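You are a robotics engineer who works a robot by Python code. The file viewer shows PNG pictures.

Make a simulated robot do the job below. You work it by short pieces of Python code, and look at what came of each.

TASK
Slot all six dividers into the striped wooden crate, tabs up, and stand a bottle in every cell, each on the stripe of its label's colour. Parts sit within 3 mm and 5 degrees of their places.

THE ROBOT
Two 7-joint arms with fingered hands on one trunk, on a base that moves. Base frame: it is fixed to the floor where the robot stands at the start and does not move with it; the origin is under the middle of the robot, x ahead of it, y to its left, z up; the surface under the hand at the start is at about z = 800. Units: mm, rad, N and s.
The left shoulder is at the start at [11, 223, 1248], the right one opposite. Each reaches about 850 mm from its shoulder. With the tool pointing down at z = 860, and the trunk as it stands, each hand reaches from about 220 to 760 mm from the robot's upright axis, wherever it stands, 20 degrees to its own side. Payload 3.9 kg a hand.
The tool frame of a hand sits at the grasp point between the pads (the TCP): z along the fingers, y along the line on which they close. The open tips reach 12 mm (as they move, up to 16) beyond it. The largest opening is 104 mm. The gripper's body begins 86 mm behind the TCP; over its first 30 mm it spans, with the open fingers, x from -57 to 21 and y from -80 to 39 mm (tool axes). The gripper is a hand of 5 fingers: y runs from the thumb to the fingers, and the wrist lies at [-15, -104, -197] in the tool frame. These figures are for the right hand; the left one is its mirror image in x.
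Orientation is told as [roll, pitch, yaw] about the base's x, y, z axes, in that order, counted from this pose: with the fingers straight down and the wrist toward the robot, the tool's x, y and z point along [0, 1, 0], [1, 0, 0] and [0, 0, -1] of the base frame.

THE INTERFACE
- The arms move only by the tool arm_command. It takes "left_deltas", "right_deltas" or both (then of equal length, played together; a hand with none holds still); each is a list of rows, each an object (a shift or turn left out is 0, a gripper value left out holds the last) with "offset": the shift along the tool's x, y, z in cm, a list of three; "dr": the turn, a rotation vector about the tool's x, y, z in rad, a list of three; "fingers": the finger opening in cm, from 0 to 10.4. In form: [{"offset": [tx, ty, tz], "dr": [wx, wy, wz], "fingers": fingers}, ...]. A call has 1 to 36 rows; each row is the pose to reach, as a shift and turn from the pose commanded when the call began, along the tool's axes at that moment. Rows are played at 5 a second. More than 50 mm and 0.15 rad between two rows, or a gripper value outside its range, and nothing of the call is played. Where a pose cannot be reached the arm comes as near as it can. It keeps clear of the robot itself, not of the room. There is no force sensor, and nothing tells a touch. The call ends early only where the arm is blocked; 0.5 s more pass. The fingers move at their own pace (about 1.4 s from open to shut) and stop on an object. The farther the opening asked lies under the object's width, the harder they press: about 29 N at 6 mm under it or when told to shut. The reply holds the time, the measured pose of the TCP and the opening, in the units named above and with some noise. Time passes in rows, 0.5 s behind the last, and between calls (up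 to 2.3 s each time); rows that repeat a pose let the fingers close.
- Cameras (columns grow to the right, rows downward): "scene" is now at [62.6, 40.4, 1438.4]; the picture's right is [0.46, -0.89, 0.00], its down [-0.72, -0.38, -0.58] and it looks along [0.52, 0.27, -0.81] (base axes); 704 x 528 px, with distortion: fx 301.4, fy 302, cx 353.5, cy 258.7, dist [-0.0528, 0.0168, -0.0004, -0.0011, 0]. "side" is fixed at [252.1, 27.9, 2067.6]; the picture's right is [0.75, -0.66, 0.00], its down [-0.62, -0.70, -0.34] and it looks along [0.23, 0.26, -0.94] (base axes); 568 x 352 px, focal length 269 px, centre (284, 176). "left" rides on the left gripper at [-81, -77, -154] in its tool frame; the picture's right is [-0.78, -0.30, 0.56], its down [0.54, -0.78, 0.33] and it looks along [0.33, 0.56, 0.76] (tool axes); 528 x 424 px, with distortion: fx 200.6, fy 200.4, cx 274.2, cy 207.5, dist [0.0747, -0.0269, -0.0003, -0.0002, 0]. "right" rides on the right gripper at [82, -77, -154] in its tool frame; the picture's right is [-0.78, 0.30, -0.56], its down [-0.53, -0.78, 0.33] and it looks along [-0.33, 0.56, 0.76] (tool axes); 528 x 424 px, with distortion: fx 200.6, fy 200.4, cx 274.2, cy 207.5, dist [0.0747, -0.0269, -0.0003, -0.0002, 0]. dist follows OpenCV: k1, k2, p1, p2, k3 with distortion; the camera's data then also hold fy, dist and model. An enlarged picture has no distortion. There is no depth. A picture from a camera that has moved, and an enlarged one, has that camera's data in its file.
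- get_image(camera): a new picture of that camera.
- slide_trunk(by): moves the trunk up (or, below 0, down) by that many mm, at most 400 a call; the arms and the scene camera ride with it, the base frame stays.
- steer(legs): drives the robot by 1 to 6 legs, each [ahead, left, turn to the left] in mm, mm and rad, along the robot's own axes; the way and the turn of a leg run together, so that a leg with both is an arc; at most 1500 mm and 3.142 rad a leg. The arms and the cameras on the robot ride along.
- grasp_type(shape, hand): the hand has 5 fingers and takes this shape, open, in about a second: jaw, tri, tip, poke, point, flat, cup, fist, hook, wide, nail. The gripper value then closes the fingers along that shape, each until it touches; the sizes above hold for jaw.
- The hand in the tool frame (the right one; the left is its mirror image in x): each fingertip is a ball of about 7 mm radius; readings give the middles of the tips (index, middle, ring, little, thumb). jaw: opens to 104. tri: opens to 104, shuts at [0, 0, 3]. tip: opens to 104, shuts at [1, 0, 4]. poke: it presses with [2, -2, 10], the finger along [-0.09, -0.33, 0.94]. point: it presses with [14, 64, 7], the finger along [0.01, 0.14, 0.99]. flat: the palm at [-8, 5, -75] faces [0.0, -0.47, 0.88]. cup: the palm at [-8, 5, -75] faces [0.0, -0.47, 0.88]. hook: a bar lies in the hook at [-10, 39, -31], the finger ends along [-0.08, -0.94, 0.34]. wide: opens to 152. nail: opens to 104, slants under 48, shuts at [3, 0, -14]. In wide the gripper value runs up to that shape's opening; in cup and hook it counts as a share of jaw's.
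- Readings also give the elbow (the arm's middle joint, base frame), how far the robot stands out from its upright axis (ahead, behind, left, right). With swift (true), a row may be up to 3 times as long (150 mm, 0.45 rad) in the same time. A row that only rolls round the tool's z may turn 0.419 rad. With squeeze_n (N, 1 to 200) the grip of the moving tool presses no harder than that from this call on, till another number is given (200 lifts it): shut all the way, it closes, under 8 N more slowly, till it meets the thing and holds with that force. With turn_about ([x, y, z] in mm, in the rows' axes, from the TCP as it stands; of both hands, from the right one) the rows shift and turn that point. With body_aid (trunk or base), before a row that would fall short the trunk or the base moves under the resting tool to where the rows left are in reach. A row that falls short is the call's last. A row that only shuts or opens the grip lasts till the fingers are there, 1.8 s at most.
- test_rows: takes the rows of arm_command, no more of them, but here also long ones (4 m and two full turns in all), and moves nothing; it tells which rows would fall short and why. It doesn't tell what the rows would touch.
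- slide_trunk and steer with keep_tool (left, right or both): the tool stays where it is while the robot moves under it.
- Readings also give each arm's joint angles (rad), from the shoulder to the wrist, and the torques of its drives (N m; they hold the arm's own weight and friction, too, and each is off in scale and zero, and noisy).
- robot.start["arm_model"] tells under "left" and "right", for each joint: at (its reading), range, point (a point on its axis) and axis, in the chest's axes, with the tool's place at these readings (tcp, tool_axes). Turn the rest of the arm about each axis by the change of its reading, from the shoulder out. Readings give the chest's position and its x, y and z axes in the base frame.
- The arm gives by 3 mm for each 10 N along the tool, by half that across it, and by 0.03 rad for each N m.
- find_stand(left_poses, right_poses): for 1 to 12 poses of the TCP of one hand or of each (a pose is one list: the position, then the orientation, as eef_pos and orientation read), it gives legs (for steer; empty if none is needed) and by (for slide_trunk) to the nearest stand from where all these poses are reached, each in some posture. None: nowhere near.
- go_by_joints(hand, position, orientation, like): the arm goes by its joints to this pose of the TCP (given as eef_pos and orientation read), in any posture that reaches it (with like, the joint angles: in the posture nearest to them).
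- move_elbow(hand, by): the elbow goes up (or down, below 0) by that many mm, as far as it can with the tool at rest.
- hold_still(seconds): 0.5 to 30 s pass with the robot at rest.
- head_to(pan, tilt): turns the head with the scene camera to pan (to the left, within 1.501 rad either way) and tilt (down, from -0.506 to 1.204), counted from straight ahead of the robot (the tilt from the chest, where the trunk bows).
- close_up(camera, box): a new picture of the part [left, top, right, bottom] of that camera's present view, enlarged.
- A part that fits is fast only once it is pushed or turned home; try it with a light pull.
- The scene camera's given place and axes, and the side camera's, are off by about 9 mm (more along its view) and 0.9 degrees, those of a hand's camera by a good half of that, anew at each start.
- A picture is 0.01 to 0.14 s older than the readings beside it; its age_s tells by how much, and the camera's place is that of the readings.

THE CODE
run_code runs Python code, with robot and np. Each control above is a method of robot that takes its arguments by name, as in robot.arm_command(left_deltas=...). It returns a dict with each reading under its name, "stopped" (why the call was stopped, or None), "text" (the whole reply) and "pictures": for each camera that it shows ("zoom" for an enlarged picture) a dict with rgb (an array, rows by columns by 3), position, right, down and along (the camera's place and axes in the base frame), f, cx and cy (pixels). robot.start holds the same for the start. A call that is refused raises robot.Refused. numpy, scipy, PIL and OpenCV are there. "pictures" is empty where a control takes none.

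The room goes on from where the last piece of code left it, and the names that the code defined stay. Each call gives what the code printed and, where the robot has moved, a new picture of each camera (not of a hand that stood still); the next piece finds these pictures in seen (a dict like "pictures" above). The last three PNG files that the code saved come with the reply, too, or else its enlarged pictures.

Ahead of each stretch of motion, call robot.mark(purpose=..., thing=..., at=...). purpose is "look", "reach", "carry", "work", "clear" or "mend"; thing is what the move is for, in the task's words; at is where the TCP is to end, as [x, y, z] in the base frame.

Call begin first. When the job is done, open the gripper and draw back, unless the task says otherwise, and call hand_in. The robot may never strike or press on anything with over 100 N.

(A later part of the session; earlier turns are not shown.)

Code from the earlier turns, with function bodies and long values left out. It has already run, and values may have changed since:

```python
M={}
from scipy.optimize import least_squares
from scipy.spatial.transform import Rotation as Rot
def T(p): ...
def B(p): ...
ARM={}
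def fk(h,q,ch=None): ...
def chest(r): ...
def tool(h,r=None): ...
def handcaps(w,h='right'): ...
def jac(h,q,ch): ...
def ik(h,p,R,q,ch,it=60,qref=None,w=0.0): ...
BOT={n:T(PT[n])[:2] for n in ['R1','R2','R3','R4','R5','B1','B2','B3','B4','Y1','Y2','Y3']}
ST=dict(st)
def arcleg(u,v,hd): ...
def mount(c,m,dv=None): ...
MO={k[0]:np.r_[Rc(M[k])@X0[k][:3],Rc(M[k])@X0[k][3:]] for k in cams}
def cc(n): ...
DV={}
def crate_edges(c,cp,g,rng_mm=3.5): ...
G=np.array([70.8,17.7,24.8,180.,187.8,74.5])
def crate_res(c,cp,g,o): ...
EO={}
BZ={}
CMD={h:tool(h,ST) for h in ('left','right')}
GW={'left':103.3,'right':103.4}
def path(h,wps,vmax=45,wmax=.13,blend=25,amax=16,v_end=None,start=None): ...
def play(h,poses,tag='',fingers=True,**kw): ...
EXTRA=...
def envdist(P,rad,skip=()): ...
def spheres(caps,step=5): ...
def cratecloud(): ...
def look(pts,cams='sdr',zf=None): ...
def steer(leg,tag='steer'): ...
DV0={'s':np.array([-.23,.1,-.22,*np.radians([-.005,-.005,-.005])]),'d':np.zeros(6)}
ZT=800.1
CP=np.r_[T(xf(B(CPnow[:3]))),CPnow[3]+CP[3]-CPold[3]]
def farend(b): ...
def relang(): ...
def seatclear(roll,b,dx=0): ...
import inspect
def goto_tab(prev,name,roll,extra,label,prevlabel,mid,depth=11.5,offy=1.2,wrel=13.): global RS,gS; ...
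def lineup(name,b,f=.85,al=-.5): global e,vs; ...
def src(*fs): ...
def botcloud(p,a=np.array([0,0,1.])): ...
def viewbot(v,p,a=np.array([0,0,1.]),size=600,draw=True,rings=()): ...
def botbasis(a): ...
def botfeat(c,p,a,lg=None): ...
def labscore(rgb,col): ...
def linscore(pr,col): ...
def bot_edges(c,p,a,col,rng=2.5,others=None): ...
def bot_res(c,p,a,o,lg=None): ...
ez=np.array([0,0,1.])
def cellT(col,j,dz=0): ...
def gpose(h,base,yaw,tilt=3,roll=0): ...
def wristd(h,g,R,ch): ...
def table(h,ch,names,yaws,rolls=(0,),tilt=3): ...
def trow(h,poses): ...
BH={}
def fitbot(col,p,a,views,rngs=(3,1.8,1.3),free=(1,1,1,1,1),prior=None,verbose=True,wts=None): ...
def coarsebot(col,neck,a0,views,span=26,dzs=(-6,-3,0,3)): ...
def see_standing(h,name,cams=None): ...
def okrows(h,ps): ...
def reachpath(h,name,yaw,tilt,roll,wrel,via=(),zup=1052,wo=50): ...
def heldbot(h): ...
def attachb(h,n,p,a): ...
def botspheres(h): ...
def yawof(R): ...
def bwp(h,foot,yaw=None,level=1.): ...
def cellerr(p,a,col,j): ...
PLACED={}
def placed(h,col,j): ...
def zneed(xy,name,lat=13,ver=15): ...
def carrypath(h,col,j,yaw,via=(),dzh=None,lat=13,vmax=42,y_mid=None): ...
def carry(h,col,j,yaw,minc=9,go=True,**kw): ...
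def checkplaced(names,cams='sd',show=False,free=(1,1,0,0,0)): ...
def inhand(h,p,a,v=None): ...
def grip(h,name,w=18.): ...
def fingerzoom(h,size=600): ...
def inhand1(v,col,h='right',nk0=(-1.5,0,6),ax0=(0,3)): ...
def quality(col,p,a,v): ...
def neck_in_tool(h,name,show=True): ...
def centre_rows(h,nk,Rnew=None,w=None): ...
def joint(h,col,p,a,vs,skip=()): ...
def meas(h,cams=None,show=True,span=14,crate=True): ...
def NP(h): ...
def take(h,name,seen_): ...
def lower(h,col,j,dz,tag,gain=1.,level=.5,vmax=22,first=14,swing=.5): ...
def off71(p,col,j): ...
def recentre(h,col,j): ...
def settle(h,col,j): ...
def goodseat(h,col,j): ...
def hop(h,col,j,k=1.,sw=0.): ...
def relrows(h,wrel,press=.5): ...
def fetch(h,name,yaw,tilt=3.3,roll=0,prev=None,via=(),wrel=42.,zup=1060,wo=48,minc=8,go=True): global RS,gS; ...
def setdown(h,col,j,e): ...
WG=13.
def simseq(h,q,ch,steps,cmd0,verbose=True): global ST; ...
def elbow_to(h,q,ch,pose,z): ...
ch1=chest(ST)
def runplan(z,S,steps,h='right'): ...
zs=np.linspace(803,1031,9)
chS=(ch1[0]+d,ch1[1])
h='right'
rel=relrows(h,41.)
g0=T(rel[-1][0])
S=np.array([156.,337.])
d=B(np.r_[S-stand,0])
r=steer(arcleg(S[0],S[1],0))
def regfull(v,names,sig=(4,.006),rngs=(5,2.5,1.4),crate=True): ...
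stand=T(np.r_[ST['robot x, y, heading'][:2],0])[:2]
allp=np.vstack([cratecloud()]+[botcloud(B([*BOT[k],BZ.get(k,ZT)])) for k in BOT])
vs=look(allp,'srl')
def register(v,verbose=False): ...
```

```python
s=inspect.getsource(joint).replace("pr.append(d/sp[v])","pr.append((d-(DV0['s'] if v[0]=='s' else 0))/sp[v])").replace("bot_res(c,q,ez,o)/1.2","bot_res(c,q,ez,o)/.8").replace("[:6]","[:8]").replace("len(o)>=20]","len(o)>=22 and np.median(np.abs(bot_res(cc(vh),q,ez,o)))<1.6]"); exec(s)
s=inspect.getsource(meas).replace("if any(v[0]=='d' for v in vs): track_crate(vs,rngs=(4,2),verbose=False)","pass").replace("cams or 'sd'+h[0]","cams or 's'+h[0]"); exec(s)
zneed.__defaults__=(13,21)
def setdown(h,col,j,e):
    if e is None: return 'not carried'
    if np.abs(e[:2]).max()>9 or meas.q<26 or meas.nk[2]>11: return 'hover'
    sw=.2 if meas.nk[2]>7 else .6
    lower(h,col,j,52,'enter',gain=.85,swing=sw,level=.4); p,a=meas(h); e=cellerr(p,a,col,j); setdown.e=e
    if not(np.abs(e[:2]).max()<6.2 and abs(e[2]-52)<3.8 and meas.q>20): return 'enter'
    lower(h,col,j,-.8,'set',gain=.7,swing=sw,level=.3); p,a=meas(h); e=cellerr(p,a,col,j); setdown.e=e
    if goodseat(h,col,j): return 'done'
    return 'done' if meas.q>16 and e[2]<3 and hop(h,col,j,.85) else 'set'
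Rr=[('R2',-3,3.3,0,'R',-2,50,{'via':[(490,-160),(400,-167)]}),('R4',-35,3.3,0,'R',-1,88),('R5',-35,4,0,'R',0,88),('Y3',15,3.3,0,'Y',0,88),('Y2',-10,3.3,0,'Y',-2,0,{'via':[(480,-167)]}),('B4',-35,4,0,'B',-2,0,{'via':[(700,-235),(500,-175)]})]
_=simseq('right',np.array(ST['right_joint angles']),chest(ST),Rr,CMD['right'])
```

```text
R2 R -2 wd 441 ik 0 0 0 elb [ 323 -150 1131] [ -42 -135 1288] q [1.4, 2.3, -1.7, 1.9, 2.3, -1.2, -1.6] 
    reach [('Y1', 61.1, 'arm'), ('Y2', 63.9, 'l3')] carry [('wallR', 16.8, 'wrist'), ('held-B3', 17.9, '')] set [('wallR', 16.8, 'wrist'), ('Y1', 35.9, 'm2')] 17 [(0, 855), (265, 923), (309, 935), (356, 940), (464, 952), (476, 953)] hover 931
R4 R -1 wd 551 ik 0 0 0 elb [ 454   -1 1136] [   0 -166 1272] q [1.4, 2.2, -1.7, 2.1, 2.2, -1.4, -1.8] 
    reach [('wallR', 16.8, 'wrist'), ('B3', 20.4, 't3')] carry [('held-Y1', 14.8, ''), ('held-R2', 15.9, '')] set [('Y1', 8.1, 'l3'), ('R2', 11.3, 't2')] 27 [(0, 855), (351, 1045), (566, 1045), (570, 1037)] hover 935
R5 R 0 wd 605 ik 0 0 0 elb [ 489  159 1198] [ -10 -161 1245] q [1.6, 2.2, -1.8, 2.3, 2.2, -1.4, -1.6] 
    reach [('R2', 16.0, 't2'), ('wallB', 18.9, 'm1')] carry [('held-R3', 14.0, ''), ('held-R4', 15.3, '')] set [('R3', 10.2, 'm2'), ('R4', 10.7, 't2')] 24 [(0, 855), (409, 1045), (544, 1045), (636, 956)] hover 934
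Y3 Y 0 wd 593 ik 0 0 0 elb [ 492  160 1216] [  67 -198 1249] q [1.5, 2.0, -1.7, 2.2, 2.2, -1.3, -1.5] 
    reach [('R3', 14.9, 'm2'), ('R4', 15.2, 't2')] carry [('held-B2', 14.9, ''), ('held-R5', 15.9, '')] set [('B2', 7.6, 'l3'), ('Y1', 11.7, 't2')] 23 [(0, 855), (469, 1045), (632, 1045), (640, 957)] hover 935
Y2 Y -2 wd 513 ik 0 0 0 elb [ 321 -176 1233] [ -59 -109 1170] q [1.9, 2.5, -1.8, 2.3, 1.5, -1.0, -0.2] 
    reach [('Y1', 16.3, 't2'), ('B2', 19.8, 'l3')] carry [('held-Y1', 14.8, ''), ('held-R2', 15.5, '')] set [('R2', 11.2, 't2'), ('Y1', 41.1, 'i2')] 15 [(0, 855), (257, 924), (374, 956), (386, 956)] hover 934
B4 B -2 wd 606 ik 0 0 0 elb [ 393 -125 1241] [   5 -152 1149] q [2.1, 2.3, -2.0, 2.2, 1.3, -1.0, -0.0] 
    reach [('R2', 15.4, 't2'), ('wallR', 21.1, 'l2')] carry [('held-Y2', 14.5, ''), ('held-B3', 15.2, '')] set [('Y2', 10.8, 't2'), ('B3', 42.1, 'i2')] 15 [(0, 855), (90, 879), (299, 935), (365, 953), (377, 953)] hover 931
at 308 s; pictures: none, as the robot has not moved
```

```python
s_=fetch('right','R2',-3)
if s_:
    if take('right','R2',s_):
        e=carry('right','R',-2,35,via=[(490,-160),(400,-167)],y_mid=(.65,12)); print(setdown('right','R',-2,e))
```

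```text
7 rows; ik err 0.0 limit margins [2.0, 1.38, 1.8, 0.44, 1.98, 0.54, 2.2] end elbow [ 323. -150. 1131.] [('R2', 6.9, 'i3', [702.0, -2.0, 1011.0]), ('Y1', 61.1, 'arm', [703.0, -2.0, 998.0]), ('Y2', 63.9, 'l3', [703.0, -2.0, 998.0]), ('B3', 77.9, 'arm', [703.0, -2.0, 998.0])]
["right joints allow a turn about the tool's z of: [2.793, -2.269]"]
toR2 7 rows; off [-3.6 -2.9 -1.9] [-0.24, -0.3, 0.27]
right T [699.3  -4.9 995.6] yaw/x/y -2.73 -0.23 -3.61 w 47.4 elb [ 319. -147. 1131.] q [0.82, 0.98, -0.74, 1.72, 0.81, -1.19, 0.62] t 309.9
  neck in tool [ 1.5  4.7 -2.3] foot [704.3  -4.4 800. ] tilt [0.1, 0.1] [('r154', 74, 0.03)] q 67
["right joints allow a turn about the tool's z of: [2.793, -2.269]"]
centre 1 rows; off [-1.6 -2.6 -2.6] [-0.18, -0.07, 0.27]
right T [704.   -3.  997.6] yaw/x/y -2.73 -0.17 -3.38 w 47.4 elb [ 322. -148. 1128.] q [0.84, 0.97, -0.74, 1.71, 0.81, -1.2, 0.61] t 310.7
  neck in tool [0.  1.4 0.3] foot [704.9  -3.1 801. ] tilt [-0.02, 0.05] [('r155', 73, 0.02)] q 69
["right joints allow a turn about the tool's z of: [2.793, -2.269]"]
close 1 rows; off [-1.6 -2.2 -2.5] [-0.3, -0.24, 0.21]
right T [704.   -2.5 997.7] yaw/x/y -2.80 -0.29 -3.55 w 18.4 elb [ 322. -148. 1128.] q [0.84, 0.97, -0.74, 1.71, 0.8, -1.2, 0.61] t 312.1
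  neck in tool [-0.5  2.9  0.2] foot [705.1  -3.4 801.4] tilt [0.37, 0.09] [('r156', 72, 0.03)] q 65
   18.4 [[5.4, 18.3, 3.3], [-12.2, 17.2, 4.0], [-27.3, 12.5, -0.2], [-42.6, 13.8, -12.5], [1.1, -15.8, 2.1]]
foot heights [(0, 854), (265, 923), (309, 935), (356, 940), (464, 952), (476, 953)] hover 931
17 rows; ik err 0.0 limit margins [1.56, 0.08, 1.25, 0.46, 0.45, 0.68, 1.91] end elbow [ -75. -105. 1298.] [('held-B3', 17.8, '', [436.0, -162.0, 1143.0]), ('held-Y1', 21.6, '', [355.0, -165.0, 1153.0]), ('wallR', 39.6, 'wrist', [279.0, -165.0, 1132.0]), ('held-S4', 40.0, '', [385.0, -164.0, 1149.0])]
4 rows; ik err 0.0 limit margins [1.46, 0.08, 0.84, 0.44, 0.49, 0.72, 1.75] end elbow [ -76. -107. 1278.] [('Y1', 37.2, 'm2', [279.0, -165.0, 1011.0]), ('wallR', 39.6, 'wrist', [279.0, -165.0, 1061.0]), ('B3', 91.3, 'm1', [279.0, -165.0, 1011.0]), ('S4', 96.7, 'm3', [279.0, -165.0, 1011.0])]
["right joints allow a turn about the tool's z of: [1.396, -2.443]"]
carryR2 17 rows; off [-2.1 -1.3 -1.4] [0.04, 0.14, 0.04]
right T [ 277.2 -166.3 1130.7] yaw/x/y 35.04 0.11 -3.21 w 17.5 elb [ -70. -108. 1267.] q [1.5, 2.45, -1.31, 2.02, 2.31, -1.36, -1.03] t 316.6
[[6.1, 17.0, 3.8], [-11.0, 15.9, 4.0], [-28.2, 10.9, 0.1], [-42.6, 13.8, -12.5], [1.0, -17.0, 2.8]]
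  q 55 edges [66, 75] marks [46, 76] others 6 med [0.04, 0.05] sd [0.1, 0.09, 0.16] dv [-0.4  0.1 -0.3] joint-hand [-0.   0.3  0.3]
  by hand camera: neck [-0.8  1.7  1.8] axis [-0.05, 2.98] w 17.5 [[6.1, 17.0, 3.8], [-11.0, 15.9, 4.0], [-28.2, 10.9, 0.1], [-42.6, 13.8, -12.5], [1.0, -17.0, 2.8]]
  foot - cell [ -0.2   2.3 122.4] tilt [-0.09, -0.18]
["right joints allow a turn about the tool's z of: [0.175, -2.618]"]
enter 6 rows; off [-2.9 -1.9 -1.6] [0.07, 0.13, 0.04]
right T [ 276.7 -168.4 1060.1] yaw/x/y 35.04 0.11 -3.21 w 17.2 elb [ -76. -106. 1251.] q [1.57, 2.46, -1.56, 2.05, 2.2, -1.23, -1.13] t 318.3
  q 49 edges [69, 77] marks [46, 74] others 6 med [0.07, 0.05] sd [0.09, 0.09, 0.14] dv [-1.3 -0.7  1.2] joint-hand [ 0.2  0.3 -0.5]
  by hand camera: neck [-0.9  2.1  2.1] axis [-0.36, 3.03] w 17.2 [[6.1, 17.0, 3.8], [-12.0, 15.7, 4.8], [-28.2, 10.9, 0.1], [-42.6, 13.8, -12.5], [1.0, -17.0, 2.8]]
  foot - cell [-1.   1.1 51. ] tilt [0.17, -0.38]
["right joints allow a turn about the tool's z of: [1.222, -2.618]"]
set 5 rows; off [-2.5 -1.5 -0.2] [0.07, 0.11, -0.07]
right T [ 277.4 -168.  1009.8] yaw/x/y 34.93 0.06 -3.21 w 17.6 elb [ -73. -111. 1232.] q [1.63, 2.46, -1.74, 2.03, 2.12, -1.15, -1.2] t 319.8
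  q 32 edges [53, 59] marks [37, 73] others 6 med [0.08, 0.05] sd [0.14, 0.18, 0.15] dv [-0.7 -0.6 -1.3] joint-hand [-0.2 -0.8  0.7]
  by hand camera: neck [-0.7  2.1  1.8] axis [-0.93, 3.33] w 17.6 [[7.1, 16.7, 3.5], [-12.0, 15.7, 4.8], [-28.2, 10.9, 0.1], [-42.6, 13.8, -12.5], [0.3, -17.4, 2.1]]
  foot - cell [-2.1  2.2  0.7] tilt [0.59, -0.61]
  off the middle 3.1 NOT ok
["right joints allow a turn about the tool's z of: [1.396, -2.618]"]
hop 6 rows; off [-2.8 -3.   0.1] [0.07, 0.11, -0.07]
right T [ 279.  -171.5 1009.6] yaw/x/y 34.93 0.06 -3.21 w 17.7 elb [ -72. -109. 1231.] q [1.63, 2.45, -1.74, 2.02, 2.12, -1.15, -1.2] t 321.3
  q 41 edges [54, 59] marks [37, 72] others 6 med [0.08, 0.09] sd [0.13, 0.14, 0.15] dv [ 0.2 -0.8  0.2] joint-hand [-0.1  0.4  0.2]
  by hand camera: neck [-0.9  2.   1.8] axis [-1.16, 3.28] w 17.7 [[5.9, 16.7, 4.0], [-12.0, 15.7, 4.8], [-28.2, 10.9, 0.1], [-42.6, 13.8, -12.5], [1.1, -17.1, 2.1]]
  foot - cell [-0.4  0.4  0.8] tilt [0.7, -0.84]
  off the middle 0.7 ok
done
at 321 s; pictures: scene, right, side, h1.png
```

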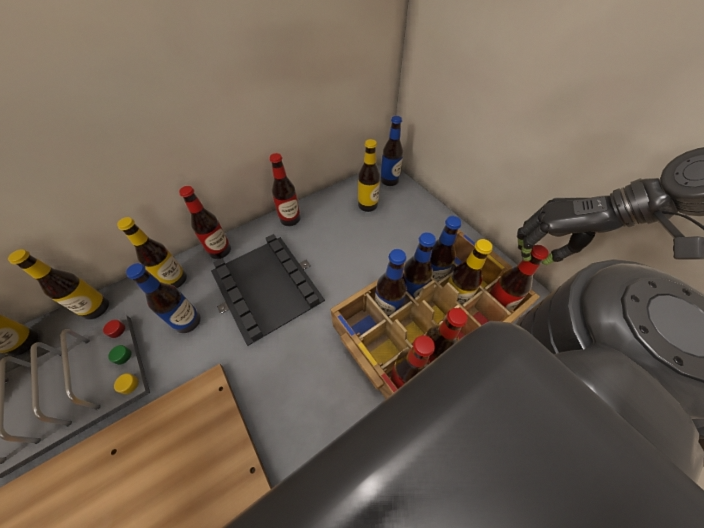

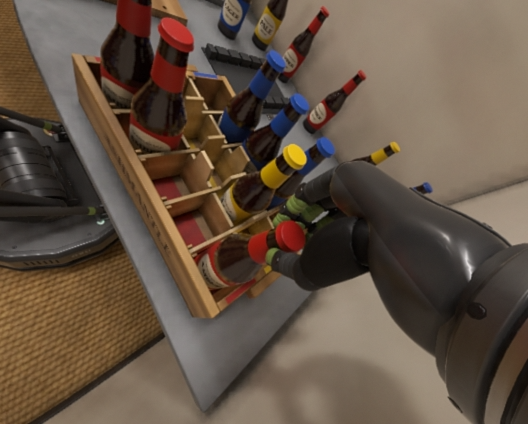

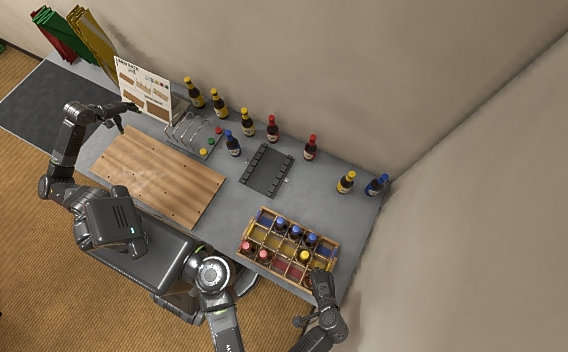

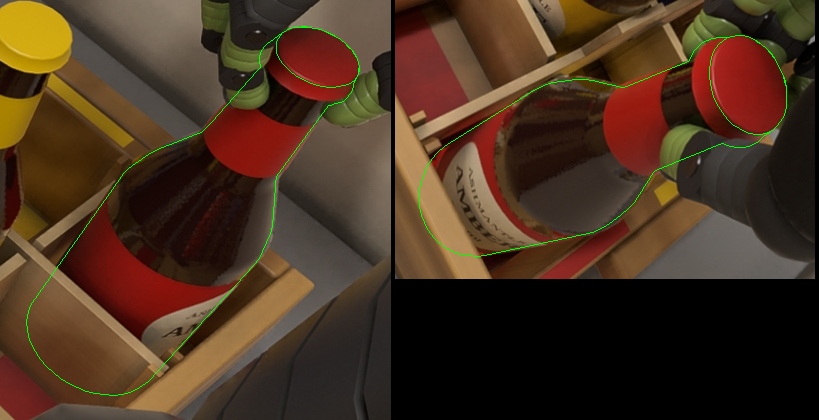

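```python
p,a=heldbot('right'); CMD['right']=(CMD['right'][0]+B([-2.2,-2.0,-1.2]),CMD['right'][1]); attachb('right','R2',p,a)
s_=fetch('right','R4',-35,prev='R2',zup=1064)
if s_:
    checkplaced(['R2'])
    if take('right','R4',s_):
        e=carry('right','R',-1,88,y_mid=(.55,25)); print(setdown('right','R',-1,e))
```

```text
19 rows; ik err 0.0 limit margins [1.35, 0.09, 0.88, 0.21, 0.69, 0.54, 1.7] end elbow [ 458.  -18. 1189.] [('R2', 4.6, 'i3', [277.0, -168.0, 1023.0]), ('R4', 6.9, 'i3', [818.0, 89.0, 1011.0]), ('wallB', 22.7, 'm1', [818.0, 89.0, 998.0]), ('B3', 22.9, 't3', [462.0, -80.0, 1060.0])]
["right joints allow a turn about the tool's z of: [1.222, -2.618]"]
release 2 rows; off [ 0.8  0.5 -1.6] [-0.15, 0.05, -0.03]
right T [ 278.3 -167.4 1005.8] yaw/x/y 34.98 -1.09 -3.21 w 41.9 elb [ -74. -107. 1232.] q [1.64, 2.47, -1.75, 2.05, 2.11, -1.13, -1.2] t 322.9
["right joints allow a turn about the tool's z of: [0.873, -1.745]"]
toR4 19 rows; off [ 3.1  1.6 -2.1] [-0.28, 0.1, -0.17]
right T [821.5  90.5 995.4] yaw/x/y -35.17 -0.29 -3.38 w 47.9 elb [ 463.  -16. 1190.] q [1.37, 0.48, -1.4, 1.12, 0.7, -1.36, 1.32] t 327.3
  neck in tool [-3.8  1.4 -1.2] foot [819.9  87.1 800.4] tilt [-0.0, -0.1] [('r161', 70, 0.06)] q 52
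crate [350.  -24.9] 0.39 moved [-0.1  0. ] [(50, np.float64(0.09)), (90, np.float64(0.17))]
   R2 ('R', -2) off [0.4 0.2 0.3] tilt 0.0 [('s162', 0, 0), ('d162', 42, 0.41)]
["right joints allow a turn about the tool's z of: [0.873, -1.745]"]
centre 1 rows; off [ 1.1 -1.3 -1.7] [-0.23, 0.07, -0.22]
right T [817.7  85.3 997.3] yaw/x/y -35.22 -0.23 -3.38 w 47.9 elb [ 456.  -25. 1194.] q [1.37, 0.5, -1.4, 1.14, 0.7, -1.36, 1.32] t 328.7
  neck in tool [2.1 1.4 0.6] foot [819.8  86.  800.1] tilt [0.0, -0.02] [('r163', 69, 0.04)] q 57
at 329 s; pictures: scene, right, side, h1.png
```

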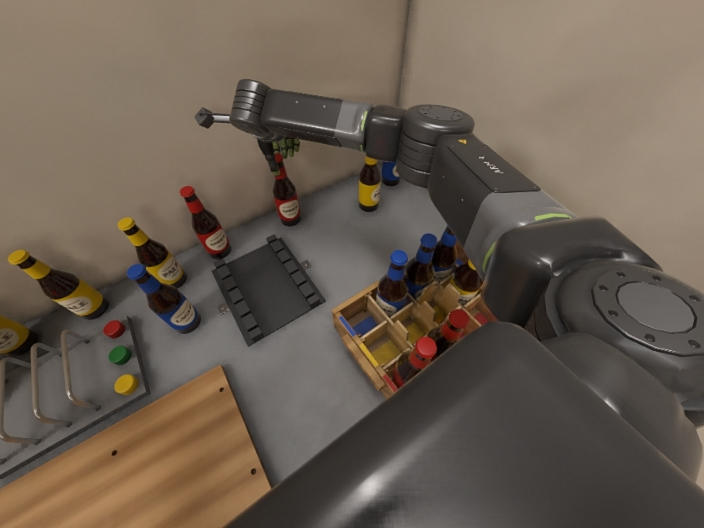

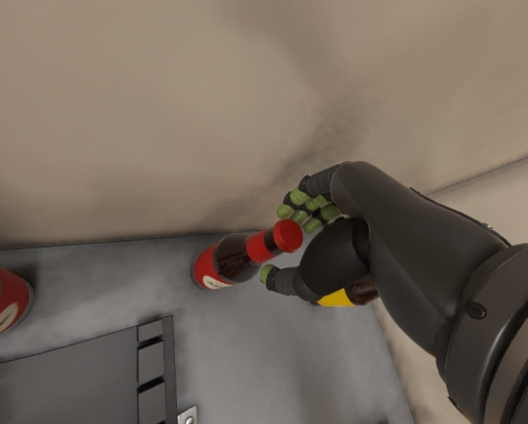

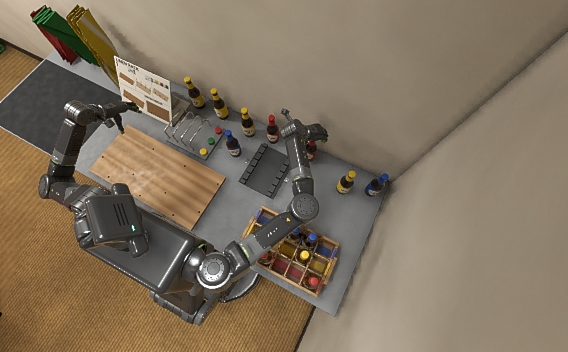

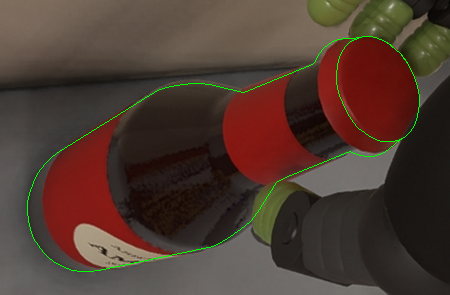

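```python
def take(h,name,seen_):
    nk,p,a=seen_; sg=np.array([1 if h=='right' else -1,1,1])
    for it in range(4):
        d=(nk-NP(h))*sg
        if -1.25<d[0]<1.5 and abs(d[1])<2.5 and abs(d[2])<3: break
        if it==3: return False
        pc_,R_=CMD[h]; off=R_.T@(tool(h,ST)[0]-pc_)
        play(h,[(pc_+R_@(nk-NP(h))*(.6 if it==0 else .55),R_,None)],'centre',fingers=False); nk,p,a=neck_in_tool(h,name,False)
    play(h,[(CMD[h][0].copy(),CMD[h][1],WG)],'close'); attachb(h,name,B([*BOT[name],BZ.get(name,ZT)])-[0,0,1],ez)
    nk,p,a=neck_in_tool(h,name,False); F=np.array(ST[h+'_fingertips']); print('  ',ST[h+'_grip_width'],F.tolist())
    return abs(F[0,1]-F[1,1])<3.6 and 14.5<ST[h+'_grip_width']<21.5 and -3.6<nk[0]*sg[0]<1.5
s_=neck_in_tool('right','R4')
if take('right','R4',s_):
    e=carry('right','R',-1,88,y_mid=(.55,25)); print(setdown('right','R',-1,e))
```

```text
neck in tool [2.1 1.4 0.6] foot [819.8  86.  800.1] tilt [-0.01, -0.02] [('r164', 69, 0.03)] q 59
["right joints allow a turn about the tool's z of: [0.873, -1.745]"]
centre 1 rows; off [ 0.9 -0.1 -2.7] [-0.26, 0.23, -0.28]
right T [818.4  88.  996.3] yaw/x/y -35.28 -0.34 -3.27 w 47.9 elb [ 461.  -23. 1194.] q [1.37, 0.49, -1.4, 1.14, 0.7, -1.36, 1.32] t 329.3
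  neck in tool [-0.6  2.7  0.6] foot [819.3  87.7 799.3] tilt [0.02, -0.11] [('r165', 70, 0.04)] q 58
["right joints allow a turn about the tool's z of: [0.873, -1.745]"]
close 1 rows; off [ 1.2 -0.4 -2.5] [-0.25, 0.15, -0.17]
right T [818.7  87.6 996.5] yaw/x/y -35.17 -0.29 -3.32 w 17.6 elb [ 461.  -23. 1194.] q [1.37, 0.49, -1.4, 1.14, 0.7, -1.36, 1.32] t 330.8
  neck in tool [-0.2  2.3  0.7] foot [819.7  87.9 799.4] tilt [-0.03, -0.06] [('r166', 65, 0.05)] q 52
   17.6 [[5.4, 18.4, 4.6], [-10.7, 16.2, 4.3], [-28.3, 10.3, 0.1], [-42.9, 12.2, -12.4], [0.6, -16.8, 1.2]]
foot heights [(0, 854), (351, 1045), (566, 1045), (570, 1037)] hover 935
27 rows; ik err 6.9 limit margins [1.19, 0.41, 1.18, 0.45, 0.26, 0.0, 1.6] end elbow [   5. -171. 1234.] [('held-Y1', 14.8, '', [280.0, -98.0, 1135.0]), ('held-R2', 15.7, '', [280.0, -98.0, 1135.0]), ('held-rack', 24.3, '', [817.0, 88.0, 1022.0]), ('held-B2', 26.4, '', [463.0, -35.0, 1250.0])]
4 rows; ik err 0.0 limit margins [1.28, 0.36, 0.79, 0.41, 0.46, 0.18, 1.33] end elbow [  -7. -163. 1228.] [('Y1', 5.9, 'l3', [280.0, -98.0, 1010.0]), ('R2', 10.1, 't2', [280.0, -98.0, 1010.0]), ('wallR', 70.1, 'wrist', [280.0, -98.0, 1060.0]), ('B3', 76.6, 'l2', [280.0, -98.0, 1010.0])]
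not moved
not carried
at 331 s; pictures: scene, right, side, h1.png
```

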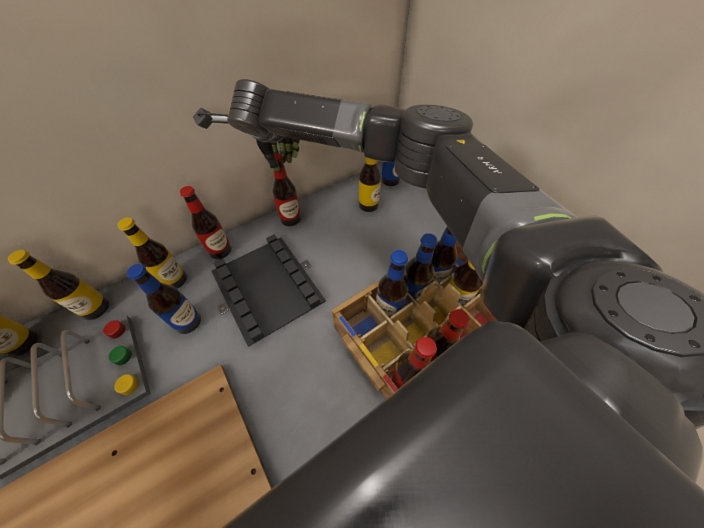

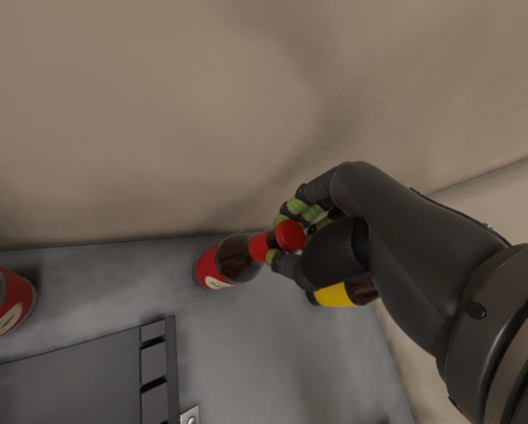

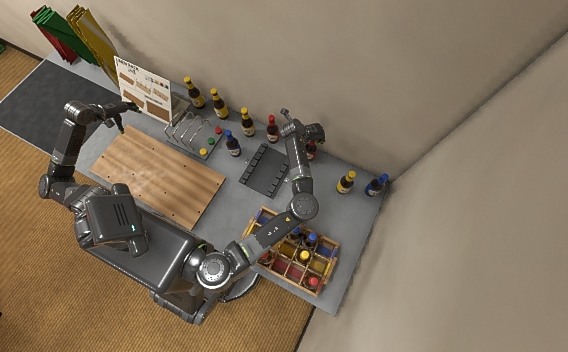

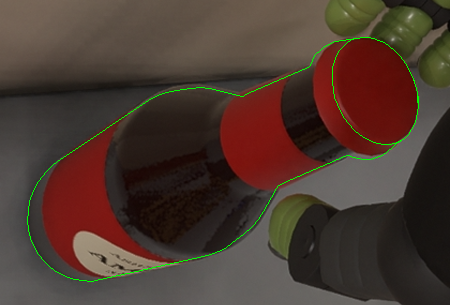

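```python
for ym in (None,(.55,45),(.55,60),(.6,10),(.35,25)):
    print(ym); carry('right','R',-1,90,y_mid=ym,go=False)
```

```text
None
foot heights [(0, 854), (351, 1045), (566, 1045), (570, 1037)] hover 935
28 rows; ik err 5.4 limit margins [1.22, 0.41, 1.18, 0.45, 0.25, 0.0, 1.55] end elbow [   6. -172. 1244.] [('held-Y1', 14.8, '', [280.0, -98.0, 1135.0]), ('held-R2', 15.7, '', [280.0, -98.0, 1135.0]), ('held-rack', 24.3, '', [817.0, 88.0, 1022.0]), ('held-B2', 26.8, '', [456.0, -38.0, 1251.0])]
4 rows; ik err 0.0 limit margins [1.34, 0.37, 0.81, 0.42, 0.45, 0.19, 1.29] end elbow [  -4. -166. 1238.] [('Y1', 6.4, 'l3', [280.0, -98.0, 1010.0]), ('R2', 10.0, 't2', [280.0, -98.0, 1010.0]), ('wallR', 70.6, 'wrist', [280.0, -98.0, 1060.0]), ('R3', 76.8, 'm1', [280.0, -98.0, 1010.0])]
not moved
(0.55, 45)
foot heights [(0, 854), (351, 1045), (566, 1045), (570, 1037)] hover 935
28 rows; ik err 5.6 limit margins [1.26, 0.41, 1.18, 0.45, 0.25, 0.0, 1.55] end elbow [   6. -172. 1244.] [('held-Y1', 14.8, '', [280.0, -98.0, 1135.0]), ('held-R2', 15.7, '', [280.0, -98.0, 1135.0]), ('held-rack', 24.3, '', [817.0, 88.0, 1022.0]), ('held-B2', 26.1, '', [457.0, -37.0, 1250.0])]
4 rows; ik err 0.0 limit margins [1.34, 0.37, 0.81, 0.42, 0.45, 0.19, 1.29] end elbow [  -4. -166. 1238.] [('Y1', 6.4, 'l3', [280.0, -98.0, 1010.0]), ('R2', 10.0, 't2', [280.0, -98.0, 1010.0]), ('wallR', 70.6, 'wrist', [280.0, -98.0, 1060.0]), ('R3', 76.8, 'm1', [280.0, -98.0, 1010.0])]
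not moved
(0.55, 60)
foot heights [(0, 854), (351, 1045), (566, 1045), (570, 1037)] hover 935
29 rows; ik err 4.5 limit margins [1.29, 0.41, 1.18, 0.45, 0.25, 0.0, 1.54] end elbow [   5. -172. 1247.] [('held-Y1', 14.8, '', [280.0, -98.0, 1135.0]), ('held-R2', 15.7, '', [280.0, -98.0, 1135.0]), ('held-rack', 24.3, '', [817.0, 88.0, 1022.0]), ('held-B2', 26.8, '', [450.0, -40.0, 1251.0])]
4 rows; ik err 0.0 limit margins [1.35, 0.37, 0.82, 0.42, 0.45, 0.19, 1.29] end elbow [  -4. -166. 1241.] [('Y1', 6.4, 'l3', [280.0, -98.0, 1010.0]), ('R2', 10.0, 't2', [280.0, -98.0, 1010.0]), ('wallR', 70.6, 'wrist', [280.0, -98.0, 1060.0]), ('R3', 76.8, 'm1', [280.0, -98.0, 1010.0])]
not moved
(0.6, 10)
foot heights [(0, 854), (351, 1045), (566, 1045), (570, 1037)] hover 935
30 rows; ik err 8.5 limit margins [1.12, 0.41, 1.18, 0.36, 0.25, 0.0, 1.56] end elbow [   6. -172. 1243.] [('held-Y1', 14.8, '', [280.0, -98.0, 1135.0]), ('held-R2', 15.7, '', [280.0, -98.0, 1135.0]), ('held-rack', 24.3, '', [817.0, 88.0, 1022.0]), ('held-B2', 27.0, '', [429.0, -46.0, 1251.0])]
4 rows; ik err 0.0 limit margins [1.33, 0.37, 0.81, 0.42, 0.45, 0.18, 1.29] end elbow [  -4. -166. 1237.] [('Y1', 6.4, 'l3', [280.0, -98.0, 1010.0]), ('R2', 10.0, 't2', [280.0, -98.0, 1010.0]), ('wallR', 70.6, 'wrist', [280.0, -98.0, 1060.0]), ('R3', 76.8, 'm1', [280.0, -98.0, 1010.0])]
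not moved
(0.35, 25)
foot heights [(0, 854), (351, 1045), (566, 1045), (570, 1037)] hover 935
28 rows; ik err 5.6 limit margins [1.26, 0.41, 1.18, 0.45, 0.25, 0.0, 1.55] end elbow [   6. -172. 1244.] [('held-Y1', 14.8, '', [280.0, -98.0, 1135.0]), ('held-R2', 15.7, '', [280.0, -98.0, 1135.0]), ('held-rack', 24.3, '', [817.0, 88.0, 1022.0]), ('held-B2', 26.1, '', [457.0, -37.0, 1250.0])]
4 rows; ik err 0.0 limit margins [1.34, 0.37, 0.81, 0.42, 0.45, 0.19, 1.29] end elbow [  -4. -166. 1238.] [('Y1', 6.4, 'l3', [280.0, -98.0, 1010.0]), ('R2', 10.0, 't2', [280.0, -98.0, 1010.0]), ('wallR', 70.6, 'wrist', [280.0, -98.0, 1060.0]), ('R3', 76.8, 'm1', [280.0, -98.0, 1010.0])]
not moved
at 331 s; pictures: scene, side
```

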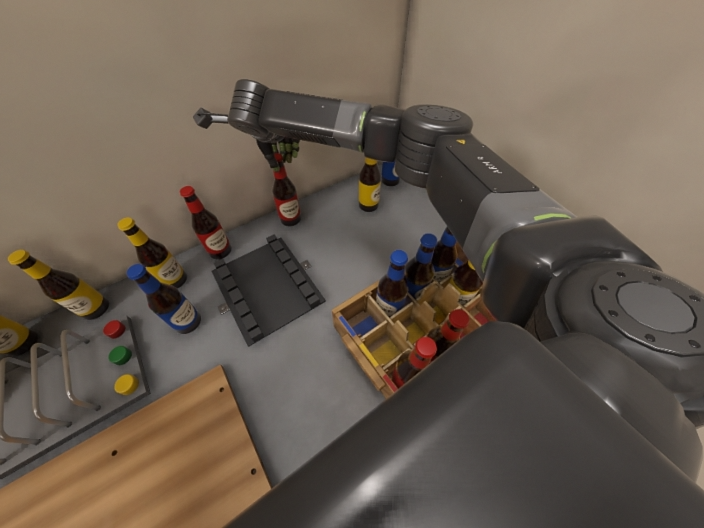

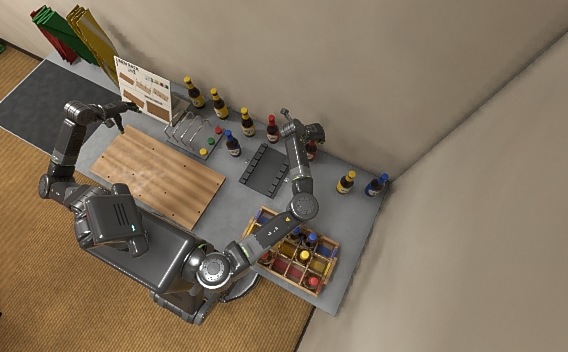

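```python
def ik(h,p,R,q,ch,it=60,qref=None,w=0.0):
    q=np.array(q,float); rg=ARM[h]['rg']+np.array([.06,-.06]); rg[3,0]=0
    for _ in range(it):
        p0,R_,P,A,J=jac(h,q,ch); e=np.r_[(p-p0)/300,Rot.from_matrix(R@R_.T).as_rotvec()]; J=J.copy()
        for _2 in range(3):
            dq=J.T@np.linalg.solve(J@J.T+1e-4*np.eye(6),e); bad=((q<=rg[:,0]+1e-6)&(dq<0))|((q>=rg[:,1]-1e-6)&(dq>0))
            if not bad.any(): break
            J[:,bad]=0
        n=np.abs(dq).max(); dq*=min(1,.3/max(n,1e-9)); q=np.clip(q+dq,rg[:,0],rg[:,1])
        if n<1e-4: break
    p0,R_,P,A=fk(h,q,ch)
    return q,np.linalg.norm(p-p0)+300*np.linalg.norm(Rot.from_matrix(R@R_.T).as_rotvec())
e=carry('right','R',-1,90,y_mid=(.55,45))
```

```text
foot heights [(0, 854), (351, 1045), (566, 1045), (570, 1037)] hover 935
28 rows; ik err 0.0 limit margins [1.26, 0.38, 1.18, 0.45, 0.22, 0.06, 1.45] end elbow [  -1. -166. 1279.] [('held-Y1', 14.8, '', [280.0, -98.0, 1135.0]), ('held-R2', 15.7, '', [280.0, -98.0, 1135.0]), ('held-rack', 24.3, '', [817.0, 88.0, 1022.0]), ('held-B2', 26.1, '', [457.0, -37.0, 1250.0])]
4 rows; ik err 0.0 limit margins [1.53, 0.37, 0.9, 0.42, 0.41, 0.27, 1.22] end elbow [  -3. -165. 1274.] [('Y1', 6.4, 'l3', [280.0, -98.0, 1010.0]), ('R2', 10.0, 't2', [280.0, -98.0, 1010.0]), ('wallR', 70.6, 'wrist', [280.0, -98.0, 1060.0]), ('R3', 76.8, 'm1', [280.0, -98.0, 1010.0])]
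["right joints allow a turn about the tool's z of: [1.745, -1.92]"]
carryR4 28 rows; off [-0.8  1.8 -2.3] [0.02, -0.17, -0.37]
right T [ 279.   -96.4 1132.8] yaw/x/y 89.63 -0.17 -3.32 w 15.8 elb [   3. -171. 1253.] q [1.57, 2.15, -1.31, 2.06, 2.42, -1.79, -1.48] t 337.8
[[6.6, 15.5, 3.7], [-10.7, 16.2, 4.3], [-28.3, 10.3, 0.1], [-42.9, 12.2, -12.4], [0.2, -18.2, 2.8]]
  q 49 edges [62, 63] marks [57, 67] others 5 med [0.07, 0.05] sd [0.09, 0.09, 0.16] dv [ 0.3 -0.8 -0.8] joint-hand [-0.1  0.3  0.1]
  by hand camera: neck [-0.5  1.2  2.6] axis [-1.06, 3.07] w 15.8 [[6.6, 15.5, 3.7], [-10.7, 16.2, 4.3], [-28.3, 10.3, 0.1], [-42.9, 12.2, -12.4], [0.2, -18.2, 2.8]]
  foot - cell [ -1.3   0.9 124.2] tilt [0.89, -0.03]
at 338 s; pictures: scene, right, side, h1.png
```

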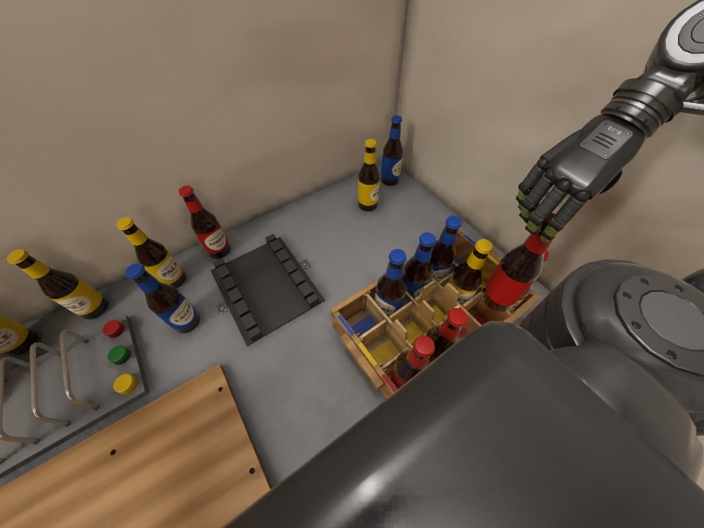

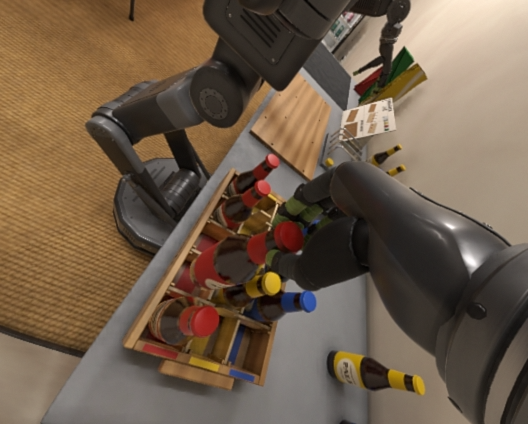

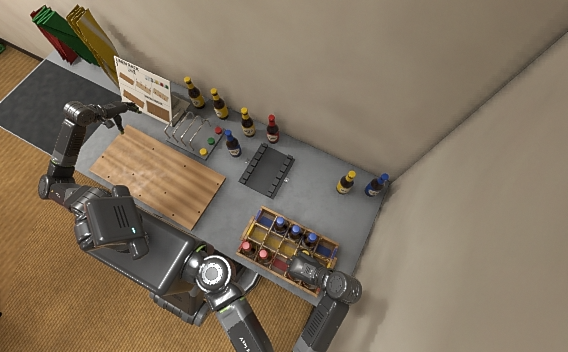

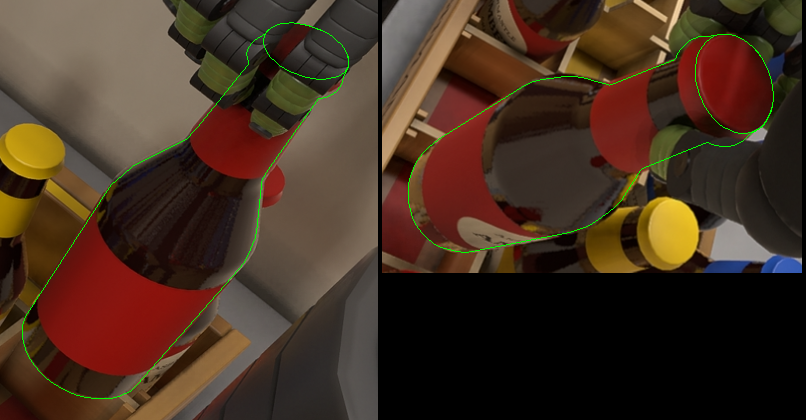

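```python
print(setdown('right','R',-1,e))
```

```text
["right joints allow a turn about the tool's z of: [1.047, -1.92]"]
enter 6 rows; off [-1.4 -0.7 -1.5] [0.03, -0.03, -0.26]
right T [ 277.4  -99.5 1061.4] yaw/x/y 89.74 -0.17 -3.32 w 16.3 elb [  -5. -166. 1248.] q [1.56, 2.19, -1.55, 2.08, 2.28, -1.63, -1.64] t 339.3
  q 47 edges [67, 63] marks [56, 70] others 5 med [0.09, 0.06] sd [0.09, 0.08, 0.13] dv [-0.6 -0.7 -1.2] joint-hand [-0.2  0.2  0.2]
  by hand camera: neck [-0.7  1.2  2.9] axis [-1.12, 2.65] w 16.3 [[6.5, 15.9, 4.0], [-10.9, 15.1, 4.5], [-28.3, 10.3, 0.1], [-42.9, 12.2, -12.4], [0.2, -18.2, 2.8]]
  foot - cell [-3.5  0.5 51.9] tilt [1.01, -0.51]
["right joints allow a turn about the tool's z of: [1.571, -2.094]"]
set 5 rows; off [-0.5 -0.4 -0.5] [0.03, 0.09, -0.26]
right T [ 278.8  -98.6 1009.7] yaw/x/y 89.75 -0.17 -3.27 w 16.8 elb [  -0. -171. 1248.] q [1.57, 2.17, -1.74, 2.07, 2.19, -1.51, -1.73] t 340.8
  q 40 edges [52, 40] marks [48, 58] others 4 med [0.05, 0.1] sd [0.14, 0.15, 0.15] dv [-0.5 -1.4 -0.8] joint-hand [-0.3  0.  -0.2]
  by hand camera: neck [-0.7  1.3  2.6] axis [-1.05, 3.08] w 16.8 [[6.5, 15.9, 4.0], [-10.9, 15.1, 4.5], [-28.3, 10.3, 0.1], [-42.9, 12.2, -12.4], [0.2, -18.2, 2.8]]
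  foot - cell [-2.3 -0.4  0.5] tilt [0.93, -0.11]
  off the middle 2.6 NOT ok
["right joints allow a turn about the tool's z of: [1.571, -2.094]"]
hop 6 rows; off [ 0.3 -1.3  0.2] [0.09, 0.09, -0.37]
right T [ 281.5  -99.1 1010.1] yaw/x/y 89.63 -0.17 -3.32 w 16.7 elb [   2. -169. 1250.] q [1.57, 2.16, -1.73, 2.07, 2.2, -1.51, -1.73] t 342.5
  q 37 edges [53, 39] marks [49, 59] others 4 med [0.07, 0.09] sd [0.17, 0.18, 0.15] dv [-0.8 -1.2  0.1] joint-hand [-0.4  0.4 -0.2]
  by hand camera: neck [-0.9  1.3  2.8] axis [-1.73, 3.15] w 16.7 [[6.5, 15.9, 4.0], [-11.2, 16.2, 4.0], [-28.3, 10.3, 0.1], [-42.9, 12.2, -12.4], [0.2, -18.2, 2.8]]
  foot - cell [-1.9 -0.7  0.8] tilt [1.62, -0.04]
  off the middle 2.3 NOT ok
set
at 343 s; pictures: scene, right, side, h1.png
```

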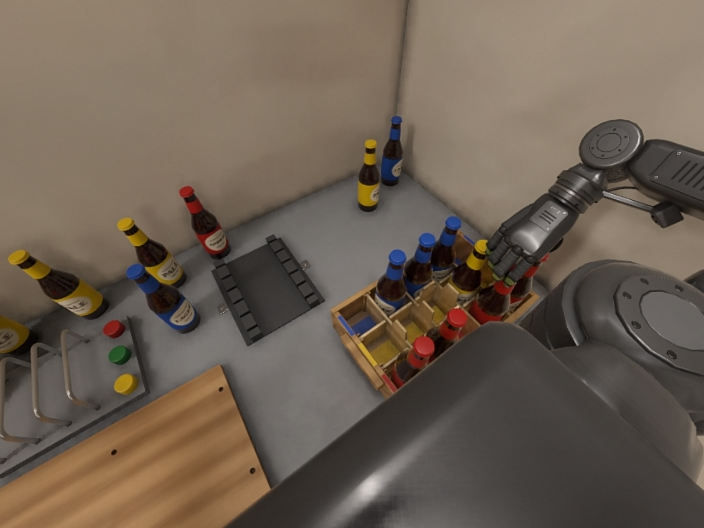

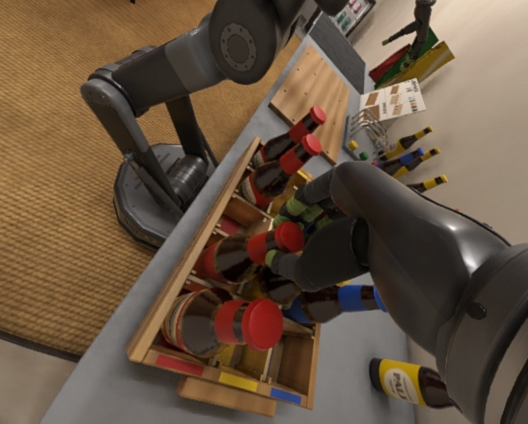

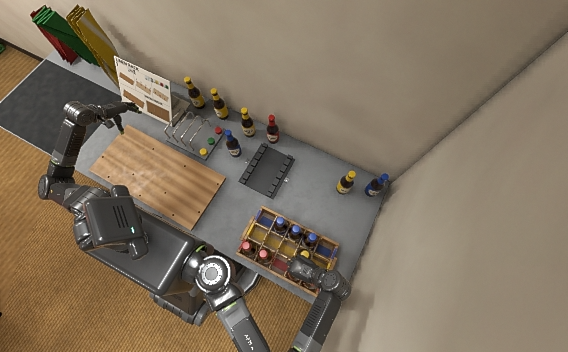

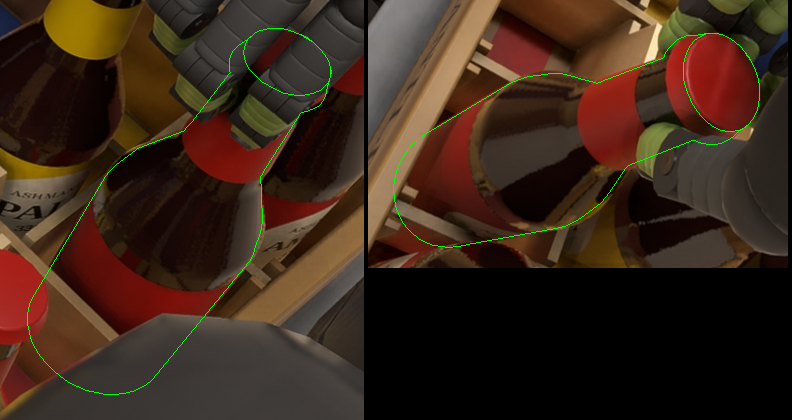

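```python
placed('right','R',-1)
s_=fetch('right','R5',-35,tilt=4,prev='R4',zup=1066,wrel=40.,minc=4)
if s_: checkplaced(['R2','R4','Y1'])
```

```text
22 rows; ik err 0.0 limit margins [1.39, 0.31, 0.88, 0.16, 0.58, 0.4, 1.28] end elbow [ 487.  163. 1209.] [('R4', 4.1, 't3', [276.0, -98.0, 1024.0]), ('R5', 6.9, 'i3', [824.0, 301.0, 1011.0]), ('R2', 17.2, 't2', [276.0, -98.0, 1024.0]), ('wallB', 18.9, 'm1', [825.0, 301.0, 997.0])]
["right joints allow a turn about the tool's z of: [1.396, -2.094]"]
release 2 rows; off [ 0.3 -1.   1.4] [0.01, -0.08, -0.17]
right T [ 276.7  -98.7 1010.2] yaw/x/y 89.83 -1.72 -3.21 w 39.1 elb [  -7. -163. 1250.] q [1.57, 2.19, -1.74, 2.08, 2.19, -1.5, -1.76] t 344.7
["right joints allow a turn about the tool's z of: [0.175, -1.745]"]
toR5 22 rows; off [ 1.3 -1.7 -1.7] [-0.04, -0.06, 0.08]
right T [826.  299.2 995.8] yaw/x/y -34.92 0.00 -4.07 w 47.4 elb [ 490.  154. 1211.] q [1.45, -0.06, -1.54, 0.71, 0.74, -1.4, 1.48] t 350.4
  neck in tool [-1.   1.9 -0.7] foot [826.  299.  800.6] tilt [-0.1, -0.08] [('r171', 69, 0.03)] q 58
crate [350.  -24.9] 0.39 moved [ 0. -0.] [(40, np.float64(0.19)), (93, np.float64(0.23))]
   R2 ('R', -2) off [0.5 0.1 0.3] tilt 0.0 [('s172', 0, 0), ('d172', 41, 0.68)]
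   R4 ('R', -1) off [-0.8 -1.1  0.3] tilt 0.0 [('s172', 0, 0), ('d172', 38, 0.39)]
   Y1 ('Y', -1) off [-0.1 -1.3  0.3] tilt 0.0 [('s172', 0, 0), ('d172', 35, 0.7)]
at 350 s; pictures: scene, right, side, h1.png
```

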